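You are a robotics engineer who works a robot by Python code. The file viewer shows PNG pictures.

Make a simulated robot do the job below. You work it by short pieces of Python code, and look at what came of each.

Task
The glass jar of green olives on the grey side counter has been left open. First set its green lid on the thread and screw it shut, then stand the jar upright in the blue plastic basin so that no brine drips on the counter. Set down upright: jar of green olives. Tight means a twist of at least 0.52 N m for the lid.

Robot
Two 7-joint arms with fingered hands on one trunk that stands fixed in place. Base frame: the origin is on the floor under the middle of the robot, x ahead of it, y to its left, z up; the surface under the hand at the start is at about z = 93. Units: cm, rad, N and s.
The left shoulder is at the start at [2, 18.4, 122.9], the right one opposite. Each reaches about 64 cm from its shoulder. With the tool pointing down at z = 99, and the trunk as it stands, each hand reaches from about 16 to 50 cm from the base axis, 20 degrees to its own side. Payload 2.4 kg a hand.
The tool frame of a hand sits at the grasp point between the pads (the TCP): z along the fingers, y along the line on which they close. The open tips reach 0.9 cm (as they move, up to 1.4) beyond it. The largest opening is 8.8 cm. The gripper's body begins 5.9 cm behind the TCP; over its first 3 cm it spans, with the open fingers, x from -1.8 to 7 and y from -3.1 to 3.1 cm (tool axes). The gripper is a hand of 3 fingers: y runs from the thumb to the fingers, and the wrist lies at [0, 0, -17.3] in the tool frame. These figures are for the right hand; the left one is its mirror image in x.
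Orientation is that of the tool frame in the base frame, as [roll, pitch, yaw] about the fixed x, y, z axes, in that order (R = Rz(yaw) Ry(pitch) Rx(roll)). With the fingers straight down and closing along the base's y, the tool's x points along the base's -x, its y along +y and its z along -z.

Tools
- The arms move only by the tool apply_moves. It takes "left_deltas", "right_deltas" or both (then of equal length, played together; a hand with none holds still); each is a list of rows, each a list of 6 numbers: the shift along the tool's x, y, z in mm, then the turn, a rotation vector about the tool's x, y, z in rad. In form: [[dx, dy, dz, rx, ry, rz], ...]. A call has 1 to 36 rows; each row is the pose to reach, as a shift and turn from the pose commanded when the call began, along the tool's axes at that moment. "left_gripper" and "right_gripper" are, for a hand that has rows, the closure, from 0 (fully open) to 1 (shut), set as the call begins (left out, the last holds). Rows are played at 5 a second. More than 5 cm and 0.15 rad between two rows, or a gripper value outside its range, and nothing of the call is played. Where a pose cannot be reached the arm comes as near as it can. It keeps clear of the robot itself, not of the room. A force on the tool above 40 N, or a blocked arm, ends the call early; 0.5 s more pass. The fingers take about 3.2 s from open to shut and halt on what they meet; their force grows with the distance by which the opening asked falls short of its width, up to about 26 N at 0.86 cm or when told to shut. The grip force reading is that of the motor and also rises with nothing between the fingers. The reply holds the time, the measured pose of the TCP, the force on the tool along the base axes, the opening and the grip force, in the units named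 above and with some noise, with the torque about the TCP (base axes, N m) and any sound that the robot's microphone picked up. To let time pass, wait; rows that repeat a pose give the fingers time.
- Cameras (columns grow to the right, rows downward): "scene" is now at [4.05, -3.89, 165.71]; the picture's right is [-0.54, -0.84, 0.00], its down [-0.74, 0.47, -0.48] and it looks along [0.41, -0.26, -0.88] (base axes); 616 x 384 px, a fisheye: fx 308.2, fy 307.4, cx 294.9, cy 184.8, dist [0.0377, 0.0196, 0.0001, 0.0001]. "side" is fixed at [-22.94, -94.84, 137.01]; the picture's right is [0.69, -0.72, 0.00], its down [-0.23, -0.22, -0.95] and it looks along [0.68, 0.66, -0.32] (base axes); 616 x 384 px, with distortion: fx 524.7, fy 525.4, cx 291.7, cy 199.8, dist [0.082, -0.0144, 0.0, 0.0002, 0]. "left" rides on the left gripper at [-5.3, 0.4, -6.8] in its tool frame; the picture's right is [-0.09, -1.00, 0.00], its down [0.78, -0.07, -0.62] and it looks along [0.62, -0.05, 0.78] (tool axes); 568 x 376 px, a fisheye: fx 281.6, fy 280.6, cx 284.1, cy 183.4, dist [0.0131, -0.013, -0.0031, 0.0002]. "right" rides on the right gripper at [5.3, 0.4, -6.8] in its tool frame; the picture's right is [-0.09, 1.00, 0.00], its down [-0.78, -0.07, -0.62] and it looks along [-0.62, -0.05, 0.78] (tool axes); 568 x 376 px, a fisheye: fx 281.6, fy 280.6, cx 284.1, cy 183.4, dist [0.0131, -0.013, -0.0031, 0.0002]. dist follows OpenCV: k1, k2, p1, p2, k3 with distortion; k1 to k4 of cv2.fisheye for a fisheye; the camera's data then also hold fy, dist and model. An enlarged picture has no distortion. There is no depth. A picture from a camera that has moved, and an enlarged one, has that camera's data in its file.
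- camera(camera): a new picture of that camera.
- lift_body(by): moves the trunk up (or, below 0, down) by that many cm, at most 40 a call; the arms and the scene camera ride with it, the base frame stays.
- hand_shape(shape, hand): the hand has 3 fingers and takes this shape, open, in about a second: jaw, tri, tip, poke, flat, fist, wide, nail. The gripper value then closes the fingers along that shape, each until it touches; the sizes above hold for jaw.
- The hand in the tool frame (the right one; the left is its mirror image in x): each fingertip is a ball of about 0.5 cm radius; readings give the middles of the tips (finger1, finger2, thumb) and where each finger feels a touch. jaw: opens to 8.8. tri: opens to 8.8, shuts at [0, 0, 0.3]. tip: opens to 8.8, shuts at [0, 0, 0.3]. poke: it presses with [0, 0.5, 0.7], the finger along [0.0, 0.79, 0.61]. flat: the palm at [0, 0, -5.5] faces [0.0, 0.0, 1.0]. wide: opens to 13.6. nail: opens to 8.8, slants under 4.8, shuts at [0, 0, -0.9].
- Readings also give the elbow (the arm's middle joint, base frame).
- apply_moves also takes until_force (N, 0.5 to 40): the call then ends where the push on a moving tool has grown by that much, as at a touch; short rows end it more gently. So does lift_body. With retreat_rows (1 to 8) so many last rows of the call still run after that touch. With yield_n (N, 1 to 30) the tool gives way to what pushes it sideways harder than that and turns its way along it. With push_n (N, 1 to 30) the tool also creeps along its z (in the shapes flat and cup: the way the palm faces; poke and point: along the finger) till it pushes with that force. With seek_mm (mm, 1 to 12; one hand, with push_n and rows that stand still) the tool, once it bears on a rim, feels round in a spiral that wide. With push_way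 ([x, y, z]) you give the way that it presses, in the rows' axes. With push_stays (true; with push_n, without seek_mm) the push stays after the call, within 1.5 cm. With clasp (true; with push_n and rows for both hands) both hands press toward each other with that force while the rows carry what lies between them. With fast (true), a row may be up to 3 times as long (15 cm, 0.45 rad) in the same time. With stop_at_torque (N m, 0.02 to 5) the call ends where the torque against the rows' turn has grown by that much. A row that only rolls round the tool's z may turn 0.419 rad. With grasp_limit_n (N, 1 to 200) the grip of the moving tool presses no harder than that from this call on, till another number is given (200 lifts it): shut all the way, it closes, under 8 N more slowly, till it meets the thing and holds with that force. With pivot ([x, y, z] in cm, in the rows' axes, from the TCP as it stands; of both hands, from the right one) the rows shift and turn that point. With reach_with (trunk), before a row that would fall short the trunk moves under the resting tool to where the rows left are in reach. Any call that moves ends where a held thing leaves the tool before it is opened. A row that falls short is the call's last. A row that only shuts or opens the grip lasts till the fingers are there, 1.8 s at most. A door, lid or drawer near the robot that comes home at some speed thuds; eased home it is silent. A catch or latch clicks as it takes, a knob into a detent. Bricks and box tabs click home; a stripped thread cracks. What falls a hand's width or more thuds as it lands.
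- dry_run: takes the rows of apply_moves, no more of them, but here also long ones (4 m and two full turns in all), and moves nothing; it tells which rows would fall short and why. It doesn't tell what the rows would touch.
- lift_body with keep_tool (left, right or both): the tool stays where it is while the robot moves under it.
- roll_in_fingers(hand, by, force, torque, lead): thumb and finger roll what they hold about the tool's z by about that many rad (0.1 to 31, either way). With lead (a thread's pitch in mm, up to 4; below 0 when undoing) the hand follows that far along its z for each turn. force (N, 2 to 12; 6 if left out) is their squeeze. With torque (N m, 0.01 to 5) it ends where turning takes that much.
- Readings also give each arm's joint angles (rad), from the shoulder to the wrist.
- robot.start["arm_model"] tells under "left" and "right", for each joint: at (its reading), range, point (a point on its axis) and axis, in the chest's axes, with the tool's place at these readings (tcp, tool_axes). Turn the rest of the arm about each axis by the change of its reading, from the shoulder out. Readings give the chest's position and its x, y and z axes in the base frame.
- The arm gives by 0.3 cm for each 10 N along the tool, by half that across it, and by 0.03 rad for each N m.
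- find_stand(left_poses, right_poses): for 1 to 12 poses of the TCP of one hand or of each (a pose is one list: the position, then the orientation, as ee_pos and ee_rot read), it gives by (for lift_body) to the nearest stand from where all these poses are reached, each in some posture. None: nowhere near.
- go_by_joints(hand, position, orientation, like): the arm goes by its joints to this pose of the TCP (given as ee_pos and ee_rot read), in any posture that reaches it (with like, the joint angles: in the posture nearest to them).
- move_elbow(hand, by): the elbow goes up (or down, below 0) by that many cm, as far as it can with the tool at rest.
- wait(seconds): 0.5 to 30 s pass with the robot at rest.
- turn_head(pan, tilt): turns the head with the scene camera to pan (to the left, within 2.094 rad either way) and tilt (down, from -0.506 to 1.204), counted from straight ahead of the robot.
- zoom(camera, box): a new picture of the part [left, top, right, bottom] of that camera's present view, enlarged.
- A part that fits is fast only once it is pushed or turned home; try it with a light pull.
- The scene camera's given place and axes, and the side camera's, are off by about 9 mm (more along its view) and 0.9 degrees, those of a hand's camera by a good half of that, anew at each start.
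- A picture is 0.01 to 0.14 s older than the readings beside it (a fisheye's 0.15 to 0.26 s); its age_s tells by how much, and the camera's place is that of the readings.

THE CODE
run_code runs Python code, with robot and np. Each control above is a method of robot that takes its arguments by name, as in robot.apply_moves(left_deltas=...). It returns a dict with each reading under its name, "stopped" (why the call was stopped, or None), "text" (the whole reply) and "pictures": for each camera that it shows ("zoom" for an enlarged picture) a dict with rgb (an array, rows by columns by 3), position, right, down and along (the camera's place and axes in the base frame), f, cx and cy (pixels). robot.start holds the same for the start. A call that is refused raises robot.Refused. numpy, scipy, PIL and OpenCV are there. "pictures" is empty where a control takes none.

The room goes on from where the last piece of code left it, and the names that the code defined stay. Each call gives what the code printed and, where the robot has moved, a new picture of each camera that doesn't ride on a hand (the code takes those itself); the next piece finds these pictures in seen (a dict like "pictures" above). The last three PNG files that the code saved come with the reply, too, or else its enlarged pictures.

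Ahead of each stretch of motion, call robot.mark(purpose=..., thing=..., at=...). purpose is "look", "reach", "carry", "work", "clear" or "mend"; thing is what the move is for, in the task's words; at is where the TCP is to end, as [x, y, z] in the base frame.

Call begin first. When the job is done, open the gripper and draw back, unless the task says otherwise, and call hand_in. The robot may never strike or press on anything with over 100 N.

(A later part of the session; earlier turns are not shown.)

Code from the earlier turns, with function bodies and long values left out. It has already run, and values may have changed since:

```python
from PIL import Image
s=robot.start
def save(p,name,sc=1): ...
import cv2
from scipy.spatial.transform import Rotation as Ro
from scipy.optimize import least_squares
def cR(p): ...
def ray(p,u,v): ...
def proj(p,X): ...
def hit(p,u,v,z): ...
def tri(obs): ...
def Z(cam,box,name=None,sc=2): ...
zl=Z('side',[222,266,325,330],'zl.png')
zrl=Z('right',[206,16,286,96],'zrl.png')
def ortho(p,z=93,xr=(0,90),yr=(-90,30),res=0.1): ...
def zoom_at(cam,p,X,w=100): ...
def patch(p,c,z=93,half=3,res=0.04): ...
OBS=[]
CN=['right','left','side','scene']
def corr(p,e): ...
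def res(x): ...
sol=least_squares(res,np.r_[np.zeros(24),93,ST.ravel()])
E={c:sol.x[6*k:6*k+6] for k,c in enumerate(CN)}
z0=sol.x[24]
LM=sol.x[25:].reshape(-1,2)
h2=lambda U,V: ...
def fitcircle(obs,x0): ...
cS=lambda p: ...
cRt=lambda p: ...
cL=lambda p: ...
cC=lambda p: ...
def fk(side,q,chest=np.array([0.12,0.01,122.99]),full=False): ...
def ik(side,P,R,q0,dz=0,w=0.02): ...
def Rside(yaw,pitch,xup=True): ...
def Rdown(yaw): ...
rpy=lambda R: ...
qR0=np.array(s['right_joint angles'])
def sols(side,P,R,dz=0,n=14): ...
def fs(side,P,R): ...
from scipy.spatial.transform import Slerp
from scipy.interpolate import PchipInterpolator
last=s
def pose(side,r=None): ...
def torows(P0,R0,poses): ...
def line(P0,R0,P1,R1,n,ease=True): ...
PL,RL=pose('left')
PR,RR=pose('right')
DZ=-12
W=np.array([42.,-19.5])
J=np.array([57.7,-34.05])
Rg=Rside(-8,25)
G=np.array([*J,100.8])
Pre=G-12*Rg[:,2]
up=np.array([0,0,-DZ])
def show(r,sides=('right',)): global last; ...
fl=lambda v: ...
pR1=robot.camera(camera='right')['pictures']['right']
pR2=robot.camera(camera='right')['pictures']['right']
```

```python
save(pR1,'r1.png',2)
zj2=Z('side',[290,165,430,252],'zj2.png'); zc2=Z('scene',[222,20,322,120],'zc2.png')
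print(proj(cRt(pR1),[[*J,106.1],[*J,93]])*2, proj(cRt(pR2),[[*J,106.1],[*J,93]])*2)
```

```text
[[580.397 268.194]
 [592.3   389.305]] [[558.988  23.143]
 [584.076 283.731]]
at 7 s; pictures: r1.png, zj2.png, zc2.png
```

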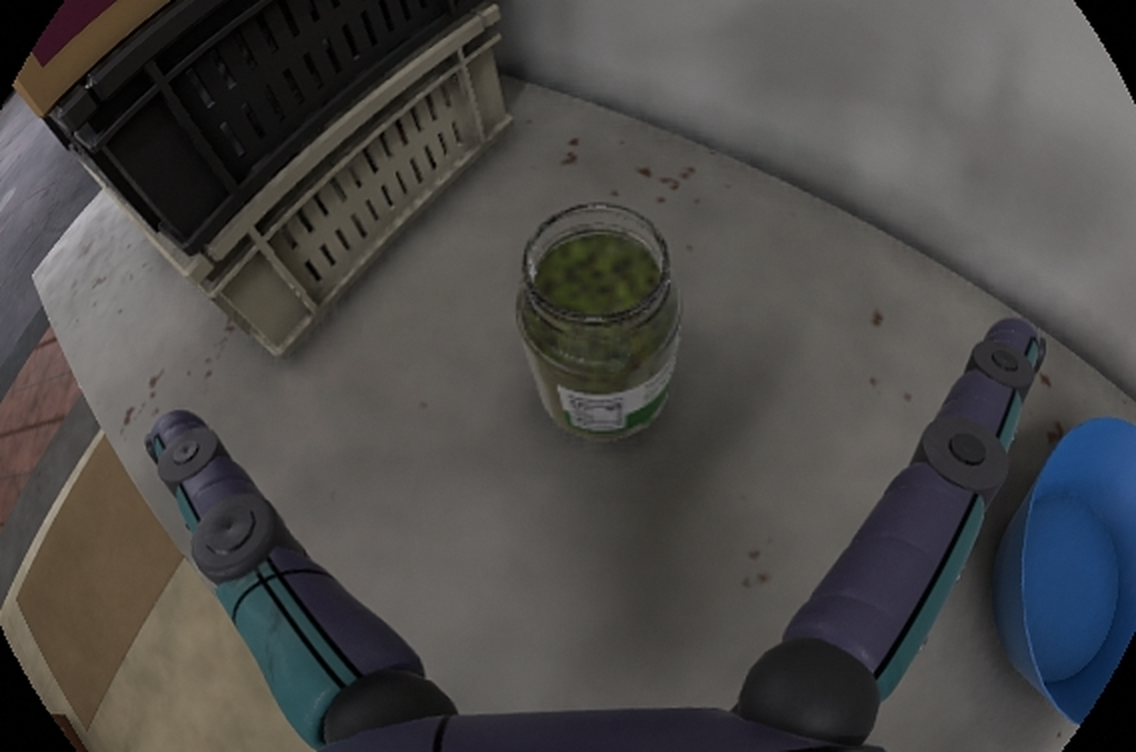

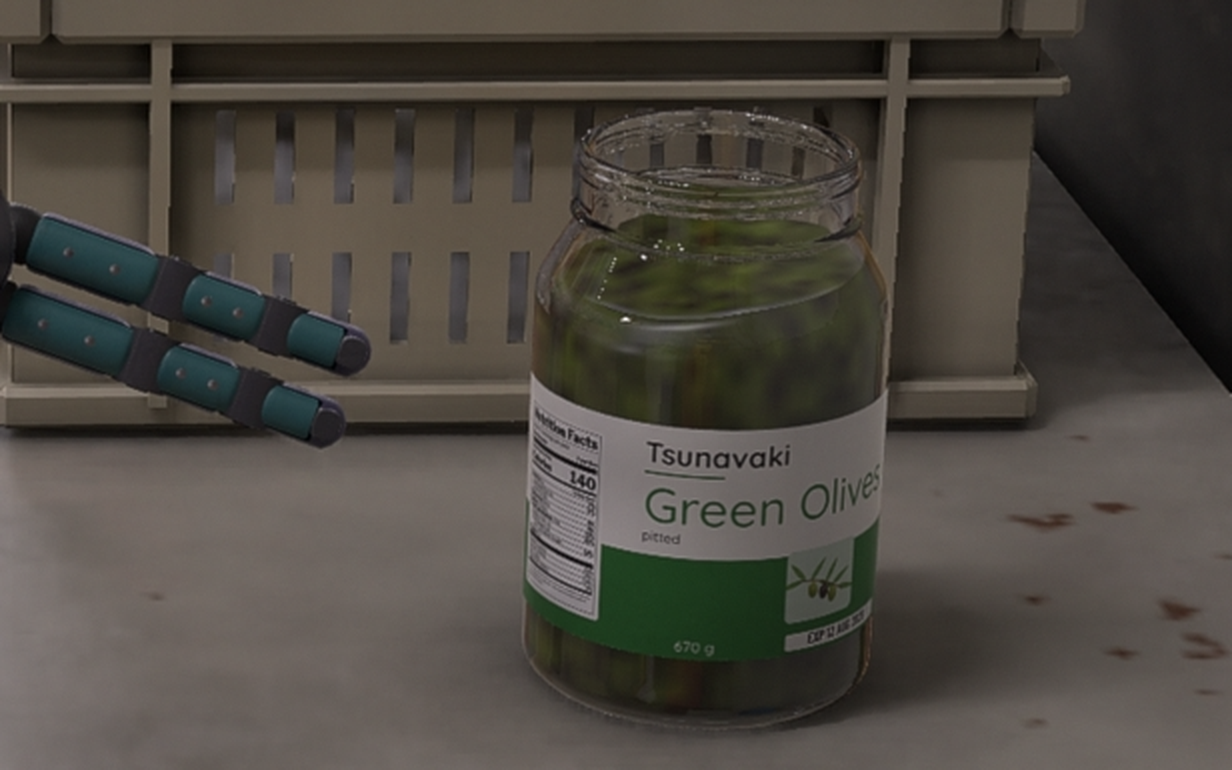

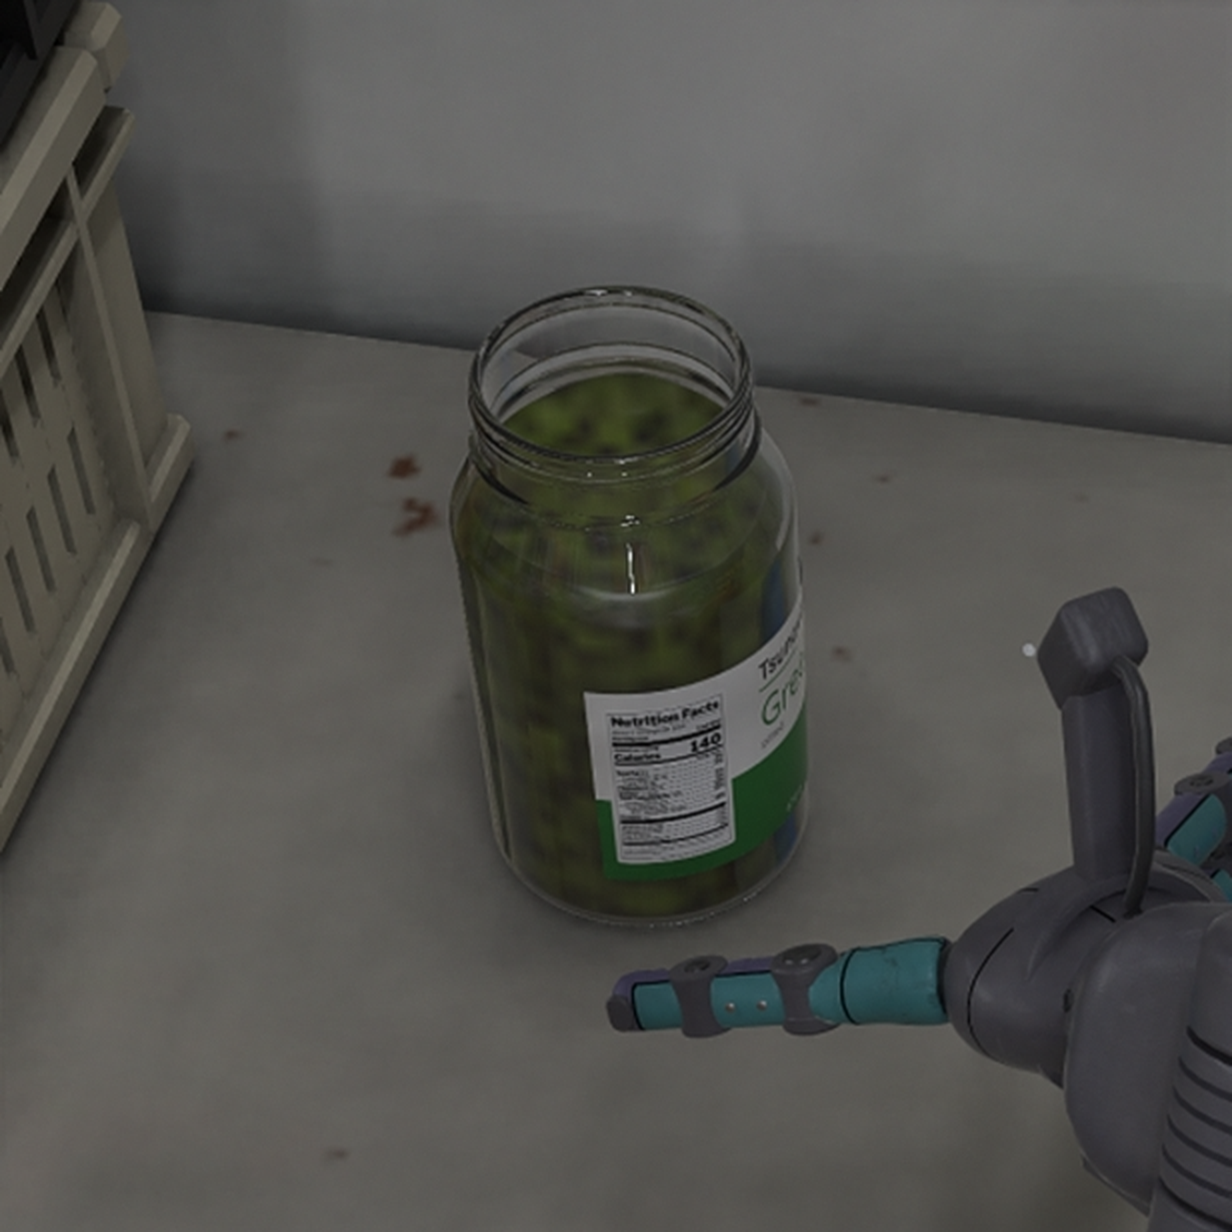

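```python
def add_obs(cam,p,ids,usezoom=True):
    tiles=[]
    for i in ids:
        q=zoom_at(cam,p,[*LM[i],z0],w=100 if cam in('side','scene') else 90) if usezoom else p
        if q is None: continue
        qc=corr(q,E[cam]); im,X,Y=patch(qc,LM[i],z0); u=v=74.5
        g=im[...,1].astype(float); yy,xx=np.mgrid[:150,:150]; rad={0:22,8:24,9:9,7:8,13:12,2:12}.get(i,18)
        for it in range(5):
            rr=np.hypot(xx-u,yy-v); bg=np.median(g[(rr>rad)&(rr<rad+5)]); w=np.clip((bg-g)/bg-0.08,0,1)*(rr<=rad)*(g>5)
            u=(w*xx).sum()/w.sum(); v=(w*yy).sum()/w.sum()
            if not np.isfinite(u): break
        im=im.copy(); cv2.putText(im,f'{cam}{i}',(2,12),0,0.4,(255,255,0))
        if np.isfinite(u) and np.hypot(u-74.5,v-74.5)<16:
            P=[LM[i][0]+3-(v+.5)*.04,LM[i][1]+3-(u+.5)*.04,z0]; OBS.append((cam,q,i,proj(qc,P)[0])); cv2.circle(im,(int(u),int(v)),2,(255,255,0))
        tiles.append(im)
    return tiles
def BA():
    global E,z0,LM,sol
    sol=least_squares(res,sol.x,loss='soft_l1',f_scale=3)
    E={c:sol.x[6*k:6*k+6] for k,c in enumerate(CN)}; z0=sol.x[24]; LM=sol.x[25:].reshape(-1,2)
    print(E,z0,sol.cost,len(OBS), np.sqrt(np.diag(np.linalg.inv(sol.jac.T@sol.jac)))[24:29])
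def sheet(t,name):
    t=t+[np.zeros_like(t[0])]*(-len(t)%7); Image.fromarray(np.vstack([np.hstack(t[i:i+7]) for i in range(0,len(t),7)])).save(name)
pC2=robot.camera(camera='scene')['pictures']['scene']
t=add_obs('right',pR2,[2,3,13])+add_obs('right',pR1,[2,3,5,6],False)+add_obs('scene',pC2,[0,6,8,9,10,11,12])
sheet(t,'st.png'); BA()
m2=fitcircle([(cS(zj2),[(582,147),(858,157),(720,110),(720,192)]),(cC(zc2),[(472,392),(750,365),(612,286),(612,460)])],[63,-34,106,3]);print('mouth',m2)
print('lid',fitcircle([(cS(zl),[(370,355),(862,352),(620,230),(610,470)]),(cRt(zrl),[(323,600),(866,660),(570,338),(620,924)])],[32,-38,94,3]))
def fitcyl(obs,x0):
    def r(x):
        o=[]
        for p,uv in obs:
            d=ray(p,*h2(*uv))[:2]; d/=np.linalg.norm(d); o.append(abs(np.array([-d[1],d[0]])@(x[:2]-p['position'][:2]))-x[2])
        return o
    o=least_squares(r,x0); return o.x,o.fun
print(fitcyl([(cS(zj2),(529,450)),(cS(zj2),(884,450)),(cC(zc2),(474,700)),(cC(zc2),(806,700)),(cRt(pR2),(481,100)),(cRt(pR2),(668,100))],[*m2[0][:2],4.2]))
```

```text
{'right': array([-0.086, -0.28 , -0.408, -0.002, -0.003, -0.002]), 'left': array([ 0.142, -0.507, -0.225, -0.001,  0.006, -0.   ]), 'side': array([ 0.084, -0.387,  0.948,  0.001,  0.003, -0.001]), 'scene': array([ 0.081,  0.754,  0.665,  0.013, -0.012,  0.007])} 93.1746941347332 28.14063477653852 39 [0.256 0.238 0.252 0.244 0.248]
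mouth (array([ 63.954, -34.491, 106.24 ,   3.223]), np.float64(0.16749013678093716))
lid (array([ 31.803, -38.436,  94.508,   3.398]), np.float64(0.00976283509872422))
(array([ 63.849, -34.751,   4.135]), array([ 0.177, -0.142,  0.342, -0.264, -0.468,  0.355]))
at 7 s; pictures: st.png
```

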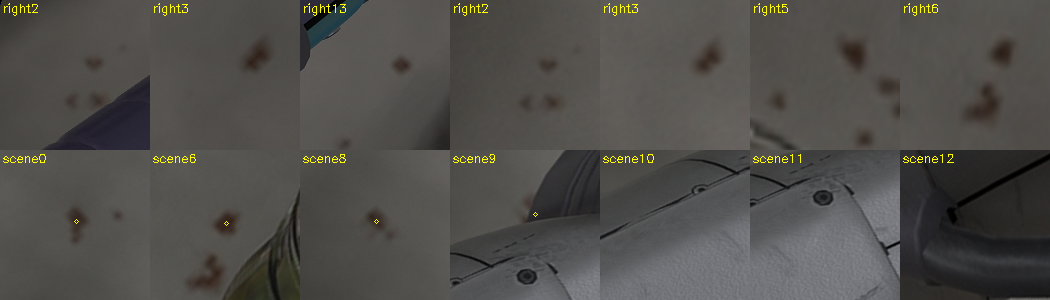

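```python
OBS.pop()
def add_obs(cam,p,ids,usezoom=True,u0=74.5,v0=74.5):
    tiles=[]
    for i in ids:
        q=zoom_at(cam,p,[*LM[i],z0],w=100 if cam in('side','scene') else 90) if usezoom else p
        if q is None: continue
        qc=corr(q,E[cam]); im,X,Y=patch(qc,LM[i],z0); u,v=u0,v0
        g=im[...,1].astype(float); yy,xx=np.mgrid[:150,:150]; rad={0:22,8:24,9:9,7:8,13:12,2:12}.get(i,18)
        for it in range(7):
            rr=np.hypot(xx-u,yy-v); bg=np.median(g[(rr>rad)&(rr<rad+5)]); w=np.clip((bg-g)/bg-0.08,0,1)*(rr<=(rad if it>1 else 20))*(g>5)
            u=(w*xx).sum()/w.sum(); v=(w*yy).sum()/w.sum()
            if not np.isfinite(u): break
        im=im.copy(); cv2.putText(im,f'{cam}{i}',(2,12),0,0.4,(255,255,0))
        if np.isfinite(u) and np.hypot(u-u0,v-v0)<20:
            P=[LM[i][0]+3-(v+.5)*.04,LM[i][1]+3-(u+.5)*.04,z0]; OBS.append((cam,q,i,proj(qc,P)[0])); cv2.circle(im,(int(u),int(v)),2,(255,255,0))
        tiles.append(im)
    return tiles
t=add_obs('right',pR2,[2,3,13],True,98,62)+add_obs('right',pR1,[2,3,5,6],False,100,60)
sheet(t,'st.png'); BA()
print(sol.fun[:2*len(OBS)].round(1))
m2=fitcircle([(cS(zj2),[(582,147),(858,157),(720,110),(720,192)]),(cC(zc2),[(472,392),(750,365),(612,286),(612,460)])],[63,-34,106,3]);print('mouth',m2)
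print('lid',fitcircle([(cS(zl),[(370,355),(862,352),(620,230),(610,470)]),(cRt(zrl),[(323,600),(866,660),(570,338),(620,924)])],[32,-38,94,3]))
jc=fitcyl([(cS(zj2),(529,450)),(cS(zj2),(884,450)),(cC(zc2),(474,700)),(cC(zc2),(806,700)),(cRt(pR2),(481,100)),(cRt(pR2),(668,100))],[*m2[0][:2],4.2]);print(jc)
J=jc[0][:2]
PR,RR=pose('right')
for pit in (10,15,20,25):
    Rg=Rside(-15,pit); G=np.array([*J,100.8])
    print(pit,np.linalg.norm(G-17.3*Rg[:,2]-np.array([2.06,-18.4,110.8])),robot.dry_run(right_deltas=torows(PR,RR,[(G-8*Rg[:,2],Rg),(G,Rg),(G+.5*Rg[:,2],Rg),(G+1*Rg[:,2],Rg)]))['text'])
```

```text
{'right': array([-0.097, -0.133, -0.414, -0.002, -0.012,  0.002]), 'left': array([ 0.113, -0.648, -0.531,  0.001,  0.002,  0.005]), 'side': array([-0.025, -0.257, -0.199,  0.001,  0.009,  0.002]), 'scene': array([-0.283,  0.752,  0.361,  0.014, -0.006,  0.012])} 92.84963972162916 23.92762727934826 45 [0.19  0.122 0.075 0.122 0.05 ]
[-0.  -0.3 -0.4 -0.7 -0.5 -1.  -0.6  0.7  0.  -0.   0.2  0.3  0.7  0.4
  0.3  0.4  0.4  0.5  0.2 -0.2 -0.1 -0.   0.1  0.2  0.3  0.  -0.1 -0.1
  0.  -0.1 -0.3  0.3  0.1 -0.2 -0.   0.1 -0.1 -0.3  0.2 -0.3 -0.1 -0.4
  0.3  0.2  0.2 -0.1 -0.1 -0.1 -0.2 -0.1  0.1  0.  -0.6 -0.6  0.2 -0.1
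 -0.2 -0.5  0.2  0.8  0.  -0.7  0.   0.2  0.   0.1 -0.  -0.1 -0.1  0.2
 -0.4  0.3  0.1  0.6  0.4  0.7  0.9  0.5  0.4  0.5  0.2 -0.  -3.  -1.9
 -1.2 -0.2 -0.   0.3  0.6  0.1]
mouth (array([ 64.528, -35.058, 106.05 ,   3.263]), np.float64(0.1694018057693656))
lid (array([ 31.941, -38.806,  94.193,   3.438]), np.float64(0.013686347306392399))
(array([ 64.498, -35.056,   4.222]), array([-0.005, -0.013,  0.012, -0.014, -0.005,  0.026]))
10 48.09560910923895 right hand would fall short: row 2, 3, 4 (row 2: the arm is stretched; short by 2.1 cm and 0.0 rad; no clear posture reaches the last pose from here; with reach_with the robot looks for a place from which the rows are in reach)
right fingertips at the last pose, as now bent (base frame): [[62.6, -41.9, 101.6], [62.4, -41.8, 100.0], [65.9, -27.7, 100.9]]
15 48.227963643075405 right hand would fall short: row 2, 3, 4 (row 2: the arm is stretched; short by 2.5 cm and 0.0 rad; no clear posture reaches the last pose from here; with reach_with the robot looks for a place from which the rows are in reach)
right fingertips at the last pose, as now bent (base frame): [[62.7, -41.9, 101.6], [62.3, -41.8, 100.0], [65.9, -27.7, 100.9]]
20 48.53662078325211 right hand would fall short: row 2, 3, 4 (row 2: the arm is stretched; short by 2.8 cm and 0.0 rad; no clear posture reaches the last pose from here; with reach_with the robot looks for a place from which the rows are in reach)
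right fingertips at the last pose, as now bent (base frame): [[62.8, -41.9, 101.6], [62.3, -41.7, 100.1], [66.0, -27.7, 101.0]]
25 49.015931581218474 right hand would fall short: row 2, 3, 4 (row 2: the arm is stretched; short by 3.2 cm and 0.0 rad; no clear posture reaches the last pose from here; with reach_with the robot looks for a place from which the rows are in reach)
right fingertips at the last pose, as now bent (base frame): [[62.9, -41.9, 101.6], [62.2, -41.7, 100.1], [66.0, -27.7, 101.0]]
at 7 s; pictures: scene, side, st.png
```

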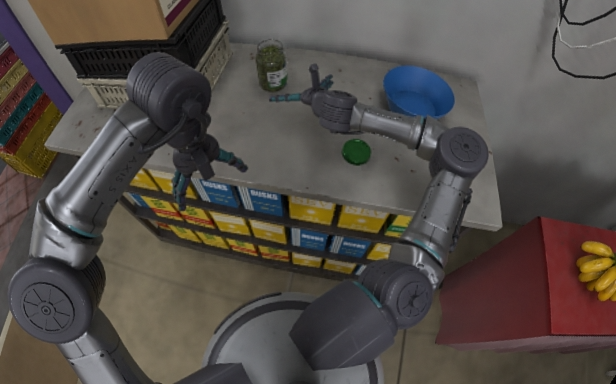

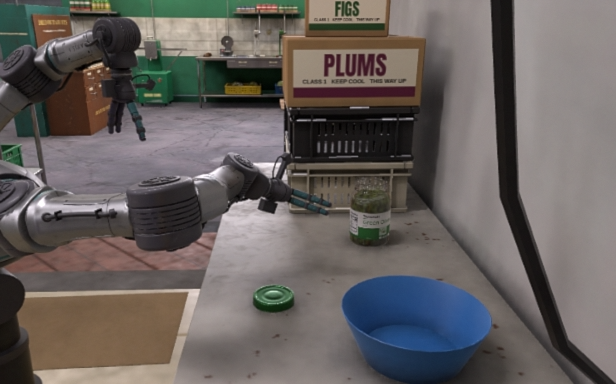

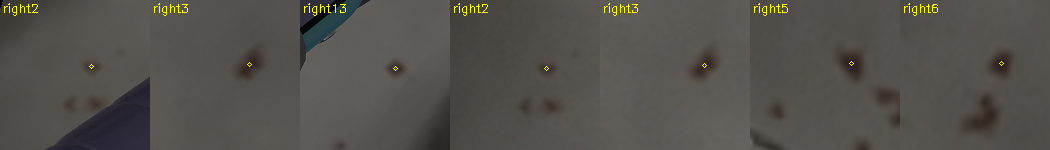

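```python
for q4 in (0.035,0.1,0.2,0.3,0.4,0.5,0.6):
    q=np.array(last['right_joint angles']); q[3]=q4; pts=fk('right',q,full=True)[2]; print(q4,np.linalg.norm(pts[5]-pts[1]))
SH=np.array([2.06,-18.42,110.79])
for dh in (0,3,5,7):
    G=np.array([*J,SH[2]-dh]); d=G-SH; pit=np.degrees(np.arctan2(dh,np.hypot(*d[:2]))); yaw=np.degrees(np.arctan2(d[1],d[0])); Rg=Rside(yaw,pit)
    offs=[8,2,1.6,1.4,1.2,1.0,0.8,0.6,0.4,0.2,0]
    print(dh,yaw,pit,np.linalg.norm(d),robot.dry_run(right_deltas=torows(PR,RR,[(G-o*Rg[:,2],Rg) for o in offs]))['text'])
    print(robot.dry_run(right_deltas=torows(PR,RR,[(G-o*Rg[:,2],Rg) for o in (8,-2)]))['text'])
```

```text
0.035 46.095388726528896
0.1 46.21463035342831
0.2 46.30288976034966
0.3 46.27559489133601
0.4 46.132814286507234
0.5 45.87490649439154
0.6 45.50251922229902
0 -14.919718416434218 0.0 64.61609331968472 right hand would fall short: row 8, 9, 10, 11 (row 8: the arm is stretched; short by 0.5 cm and 0.0 rad; no clear posture reaches the last pose from here; with reach_with the robot looks for a place from which the rows are in reach)
right fingertips at the last pose, as now bent (base frame): [[61.5, -41.6, 111.5], [61.5, -41.6, 109.9], [64.9, -27.5, 110.8]]
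right hand would fall short: row 2 (row 2: the arm is stretched; short by 3.1 cm and 0.0 rad; no clear posture reaches the last pose from here; with reach_with the robot looks for a place from which the rows are in reach)
right fingertips at the last pose, as now bent (base frame): [[63.5, -42.1, 111.5], [63.5, -42.1, 109.9], [66.9, -28.0, 110.8]]
3 -14.919718416434218 2.6582231210232847 64.68569792387035 right hand would fall short: row 7, 8, 9, 10, 11 (row 7: the arm is stretched; short by 0.4 cm and 0.0 rad; no clear posture reaches the last pose from here; with reach_with the robot looks for a place from which the rows are in reach)
right fingertips at the last pose, as now bent (base frame): [[61.6, -41.6, 108.6], [61.5, -41.6, 107.0], [64.9, -27.5, 107.9]]
right hand would fall short: row 2 (row 2: the arm is stretched; short by 3.4 cm and 0.0 rad; no clear posture reaches the last pose from here; with reach_with the robot looks for a place from which the rows are in reach)
right fingertips at the last pose, as now bent (base frame): [[63.5, -42.1, 108.5], [63.4, -42.1, 106.9], [66.9, -28.0, 107.8]]
5 -14.919718416434218 4.4247361137767145 64.80925486300706 right hand would fall short: row 7, 8, 9, 10, 11 (row 7: the arm is stretched; short by 0.5 cm and 0.0 rad; no clear posture reaches the last pose from here; with reach_with the robot looks for a place from which the rows are in reach)
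right fingertips at the last pose, as now bent (base frame): [[61.6, -41.6, 106.6], [61.5, -41.6, 105.0], [64.9, -27.5, 105.9]]
right hand would fall short: row 2 (row 2: the arm is stretched; short by 3.5 cm and 0.0 rad; no clear posture reaches the last pose from here; with reach_with the robot looks for a place from which the rows are in reach)
right fingertips at the last pose, as now bent (base frame): [[63.5, -42.1, 106.5], [63.4, -42.1, 104.9], [66.9, -28.0, 105.8]]
7 -14.919718416434218 6.182862877283031 64.9941498590312 right hand would fall short: row 5, 6, 7, 8, 9, 10, 11 (row 5: the arm is stretched; short by 0.4 cm and 0.0 rad; no clear posture reaches the last pose from here; with reach_with the robot looks for a place from which the rows are in reach)
right fingertips at the last pose, as now bent (base frame): [[61.6, -41.6, 104.7], [61.5, -41.5, 103.1], [64.9, -27.5, 104.0]]
right hand would fall short: row 2 (row 2: the arm is stretched; short by 3.8 cm and 0.0 rad; no clear posture reaches the last pose from here; with reach_with the robot looks for a place from which the rows are in reach)
right fingertips at the last pose, as now bent (base frame): [[63.5, -42.1, 104.5], [63.4, -42.0, 102.9], [66.9, -28.0, 103.8]]
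at 7 s; pictures: scene, side
```

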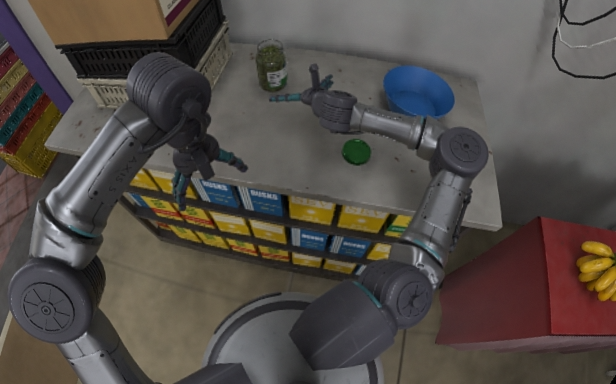

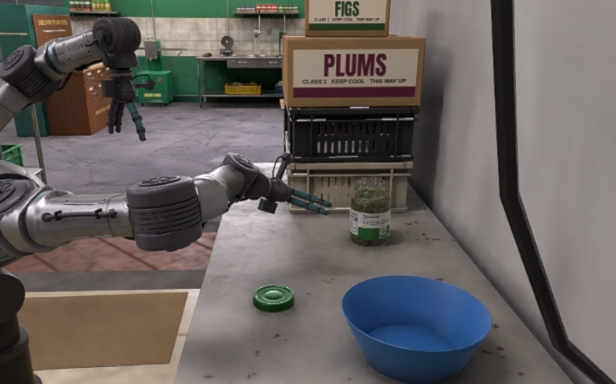

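```python
def curve(keys,n,ts=None,ease=True):
    Ps=np.array([k[0] for k in keys],float); 
    if ts is None:
        ts=np.r_[0,np.cumsum(np.linalg.norm(np.diff(Ps,axis=0),axis=1))]
    ts=np.array(ts,float); ts/=ts[-1]
    f=PchipInterpolator(ts,Ps); sl=Slerp(ts,Ro.from_matrix([k[1] for k in keys])); t=np.arange(1,n+1)/n
    if ease: t=np.clip((1-np.cos(np.pi*t))/2,0,1)
    return [(f(a),sl(a).as_matrix()) for a in t]
def steps(rows):
    a=np.vstack([np.zeros(6),rows]); r=Ro.from_rotvec(a[:,3:])
    return np.linalg.norm(np.diff(a[:,:3],axis=0),axis=1).max().round(1),(r[:-1].inv()*r[1:]).magnitude().max().round(3)
Rg=Rside(-14.92,2.7); G=np.array([*J,100.3])-1.25*Rg[:,2]
robot.mark(purpose='reach',thing='jar of green olives',at=fl(G))
show(robot.lift_body(by=-7.4,keep_tool='right'),('left','right'))
PR,RR=pose('right')
rows=torows(PR,RR,curve([(PR,RR),(G-6*Rg[:,2]+[0,0,0.5],Rside(-14,6)),(G,Rg)],14))
print(steps(rows),robot.dry_run(right_deltas=rows)['text'])
pR3=robot.camera(camera='right')['pictures']['right']; save(pR3,'r3.png',2)
```

```text
time_s: 8.4
left_ee_pos: [27.13, -4.83, 110.17]
left_ee_rot: [-3.141, 0.0, -3.14]
left_wrist_force: [0.1, 0.4, 0.5]
left_torque: [-0.02, 0.03, -0.02]
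left_finger_gap: 8.77
left_finger_force: 0.1
left_shape: jaw
left_fingertips: [[-0.83, 4.88, 0.31], [0.83, 4.9, 0.35], [0.08, -5.04, 0.34]]
left_joint angles: [2.339, -0.054, 1.566, 1.112, 2.297, 1.845, -0.302]
left_elbow: [18.76, 14.45, 119.82]
right_ee_pos: [46.95, -32.65, 105.9]
right_ee_rot: [3.13, -1.132, -0.134]
right_wrist_force: [0.0, 0.1, 0.0]
right_torque: [0.0, -0.02, 0.01]
right_finger_gap: 13.59
right_finger_force: 0.1
right_shape: wide
right_fingertips: [[0.8, 7.24, -1.17], [-0.81, 7.26, -1.22], [0.11, -7.28, -1.46]]
right_joint angles: [2.26, 1.175, 1.105, 1.77, 1.0, 0.883, -0.606]
right_elbow: [11.41, -39.5, 109.89]
chest position: [0.1, -0.08, 103.37]
(np.float64(19.3), np.float64(0.059)) every row is in reach
right fingertips at the last pose, as now bent (base frame): [[60.3, -41.2, 101.2], [60.3, -41.2, 99.6], [63.7, -27.1, 100.5]]
at 8 s; pictures: scene, side, r3.png
```

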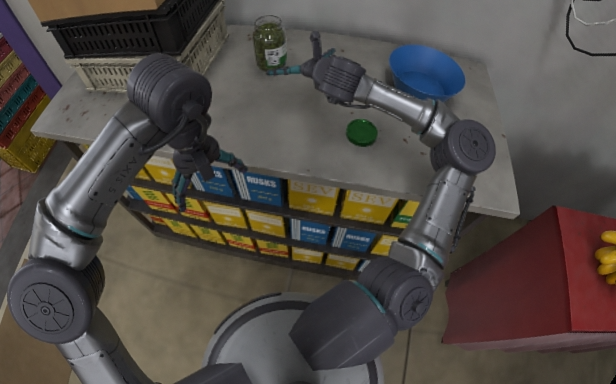

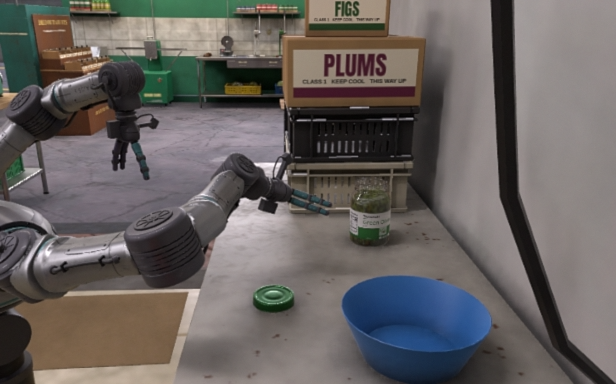

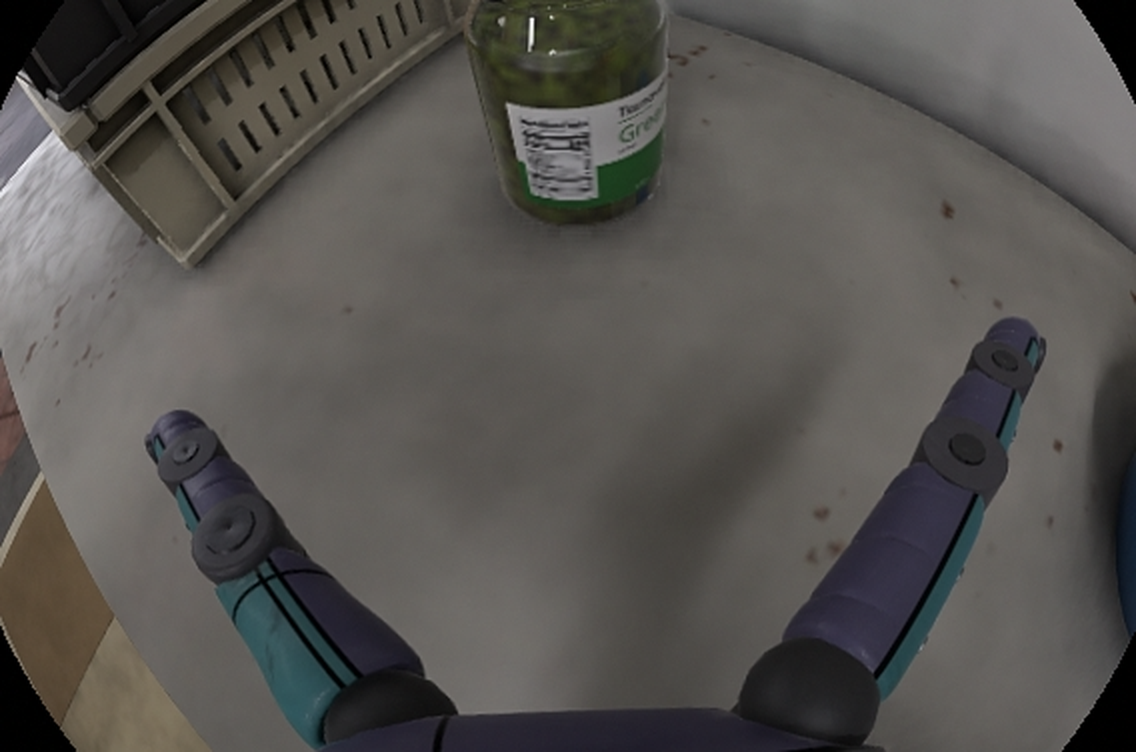

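```python
show(robot.apply_moves(right_deltas=rows,right_gripper=0.22))
pR4=robot.camera(camera='right')['pictures']['right']; save(pR4,'r4.png',2)
zj3=Z('side',[290,165,430,252],'zj3.png'); zc3=Z('scene',[222,5,322,105],'zc3.png',1.5)
```

```text
time_s: 11.7
right_ee_pos: [63.26, -34.65, 100.37]
right_ee_rot: [-3.057, -1.524, -0.337]
right_wrist_force: [-1.0, 0.5, -0.4]
right_torque: [-0.02, 0.01, 0.0]
right_finger_gap: 9.24
right_finger_force: 0.1
right_shape: wide
right_fingertips: [[0.83, 5.82, -0.03], [-0.83, 5.91, -0.08], [0.03, -5.45, 0.08]]
right_joint angles: [1.578, 0.445, 1.288, 0.408, -0.005, 0.209, 0.284]
right_elbow: [24.8, -26.41, 102.86]
right joints allow a turn about the tool's z of: [5.236, -6.283]
chest position: [0.11, -0.07, 103.37]
at 12 s; pictures: scene, side, r4.png, zj3.png, zc3.png
```

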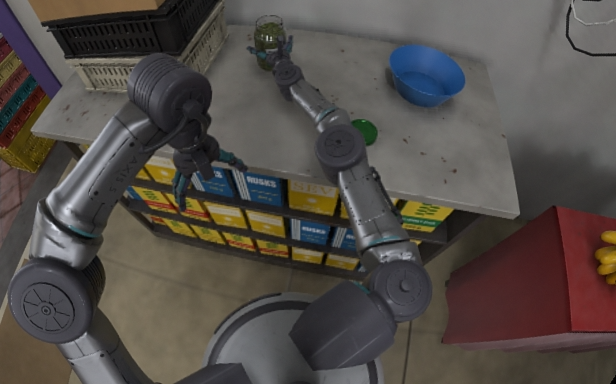

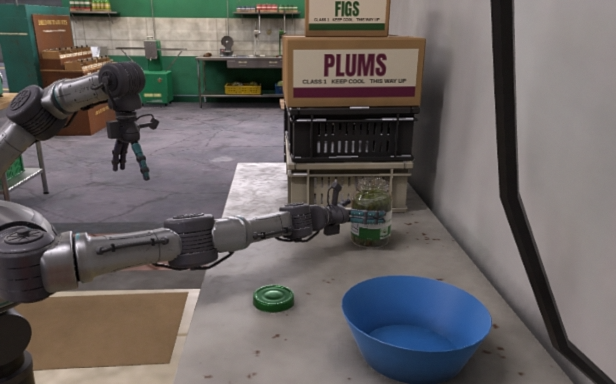

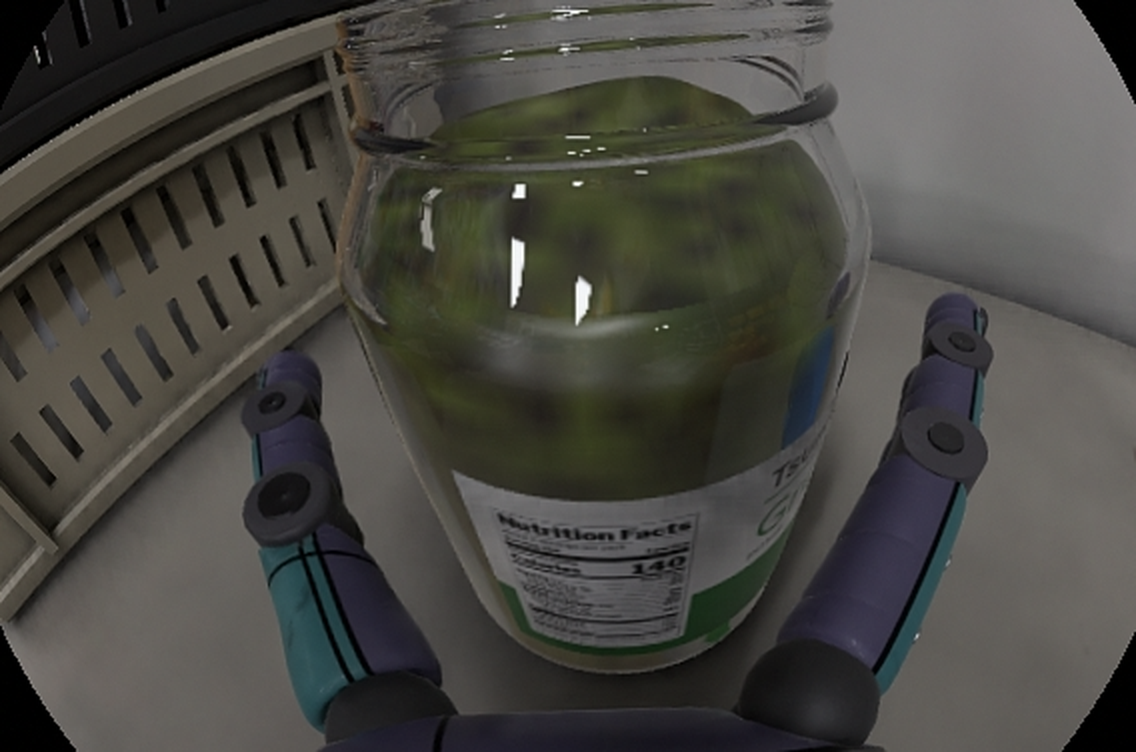

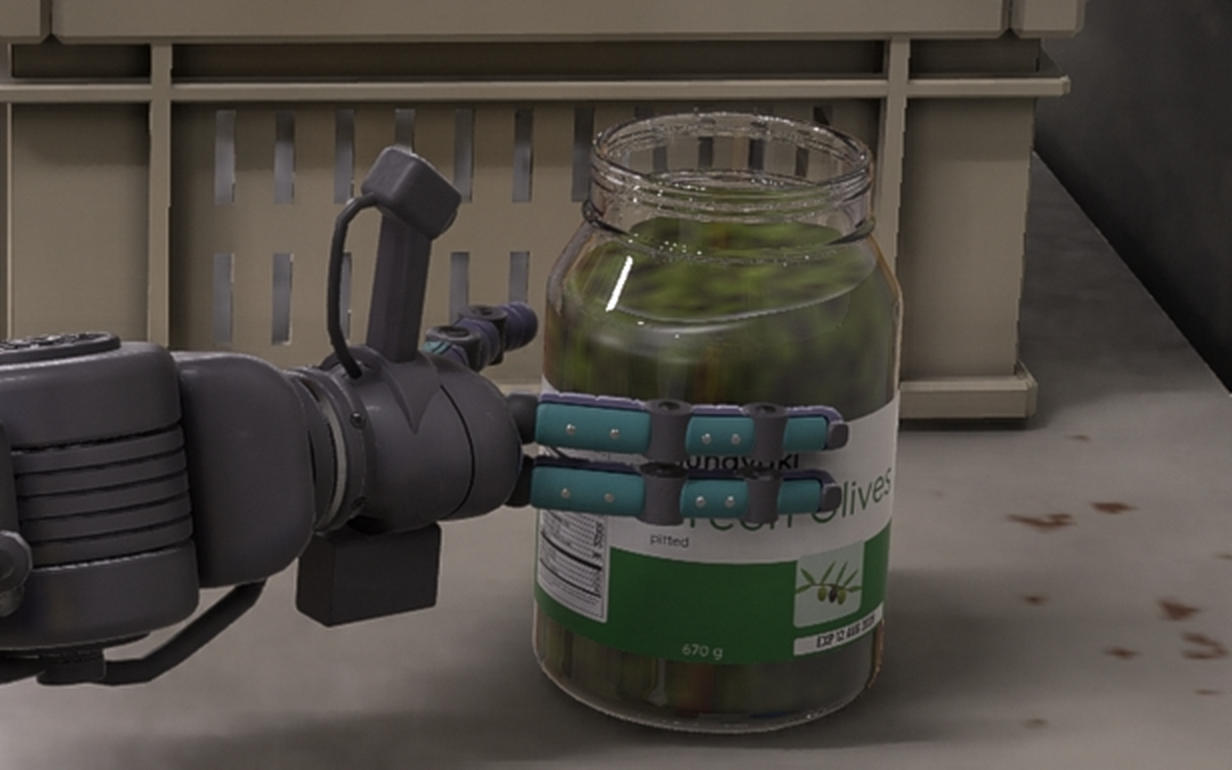

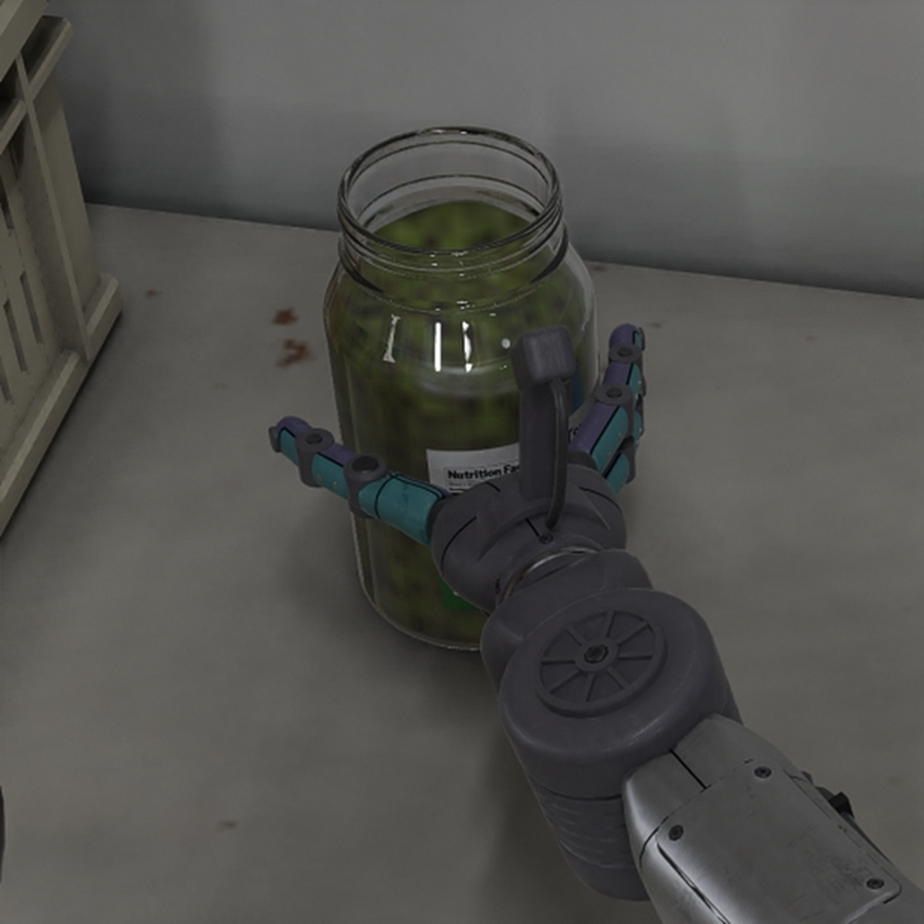

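```python
k=2/1.5
jc=fitcyl([(cS(zj3),(545,320)),(cS(zj3),(901,320)),(cC(zc3),(334*k,400*k)),(cC(zc3),(598*k,335*k)),(cRt(pR4),(384,400)),(cRt(pR4),(836,400))],[*J,4.2]);print(jc)
PR,RR=pose('right'); print(RR.T@(np.r_[jc[0][:2],PR[2]]-PR))
print(fitcircle([(cS(zj3),[(596,150),(872,160),(733,112),(733,194)]),(cC(zc3),[(339*k,200*k),(560*k,185*k),(450*k,127*k),(450*k,254*k)])],[63,-34,106,3]))
tips=[PR+RR@np.array(t) for t in last['right_fingertips']]
print(proj(cS(zj3),tips)*2,proj(cC(zc3),tips)*1.5,proj(cRt(pR4),tips)*2)
print(last['text'])
```

```text
(array([ 64.486, -35.342,   4.181]), array([-0.002, -0.009, -0.003,  0.057,  0.01 , -0.051]))
[0.065 0.364 1.359]
(array([ 64.449, -35.359, 106.065,   3.262]), np.float64(0.16320940010196416))
[[831.215 424.561]
 [825.318 494.838]
 [524.973 320.529]] [[641.937 332.579]
 [646.621 383.658]
 [294.3   430.604]] [[932.552 306.475]
 [913.379 383.172]
 [290.505 383.761]]
time_s: 11.7
left_ee_pos: [27.14, -4.84, 110.12]
left_ee_rot: [-3.141, 0.0, -3.141]
left_wrist_force: [0.1, -0.3, -0.3]
left_torque: [-0.02, -0.03, 0.0]
left_finger_gap: 8.77
left_finger_force: 0.1
left_shape: jaw
left_fingertips: [[-0.83, 4.88, 0.31], [0.83, 4.9, 0.35], [0.08, -5.04, 0.34]]
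left_joint angles: [2.337, -0.054, 1.566, 1.114, 2.297, 1.843, -0.3]
left_elbow: [18.76, 14.45, 119.82]
right_ee_pos: [63.26, -34.65, 100.37]
right_ee_rot: [-3.057, -1.524, -0.337]
right_wrist_force: [-1.0, 0.5, -0.4]
right_torque: [-0.02, 0.01, 0.0]
right_finger_gap: 9.24
right_finger_force: 0.1
right_shape: wide
right_fingertips: [[0.83, 5.82, -0.03], [-0.83, 5.91, -0.08], [0.03, -5.45, 0.08]]
right_joint angles: [1.578, 0.445, 1.288, 0.408, -0.005, 0.209, 0.284]
right_elbow: [24.8, -26.41, 102.86]
right joints allow a turn about the tool's z of: [5.236, -6.283]
trunk travel left (down, up): [-24.8, 58.2]
chest position: [0.11, -0.07, 103.37]
chest axes: [[1.0, -0.0001, -0.0003], [0.0001, 1.0, 0.0001], [0.0003, -0.0001, 1.0]]
head pan, tilt: [-0.574, 1.066]
at 12 s; pictures: none, as the robot has not moved
```

```python
G2=G+Rg@np.array([0,0.22,0.08])
rows=torows(G,Rg,[(G2,Rg)]*7)
show(robot.apply_moves(right_deltas=rows,right_gripper=1.0))
pR5=robot.camera(camera='right')['pictures']['right']; save(pR5,'r5.png',2)
zj4=Z('side',[290,165,430,252],'zj4.png'); zc4=Z('scene',[222,5,322,105],'zc4.png',1.5)
```

```text
time_s: 13.9
right_ee_pos: [63.2, -34.87, 100.26]
right_ee_rot: [-3.062, -1.525, -0.333]
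right_wrist_force: [-1.7, -0.4, -0.6]
right_mean force: [-0.32, -0.63, -0.03]
right_torque: [-0.01, 0.0, 0.04]
right_finger_gap: 7.84
right_finger_force: 26.3
right_shape: wide
right_fingertips: [[0.81, 4.53, 0.47], [-0.86, 4.46, 0.35], [-0.08, -4.16, 0.25]]
right_touch: [[0.81, 4.18, 0.3], [-0.69, 4.18, 0.27], [0.0, -3.77, 0.37]]
right_joint angles: [1.567, 0.424, 1.297, 0.351, -0.019, 0.175, 0.293]
right_elbow: [24.94, -25.87, 102.69]
right joints allow a turn about the tool's z of: [4.538, -6.283]
chest position: [0.09, -0.08, 103.37]
at 14 s; pictures: scene, side, r5.png, zj4.png, zc4.png
```

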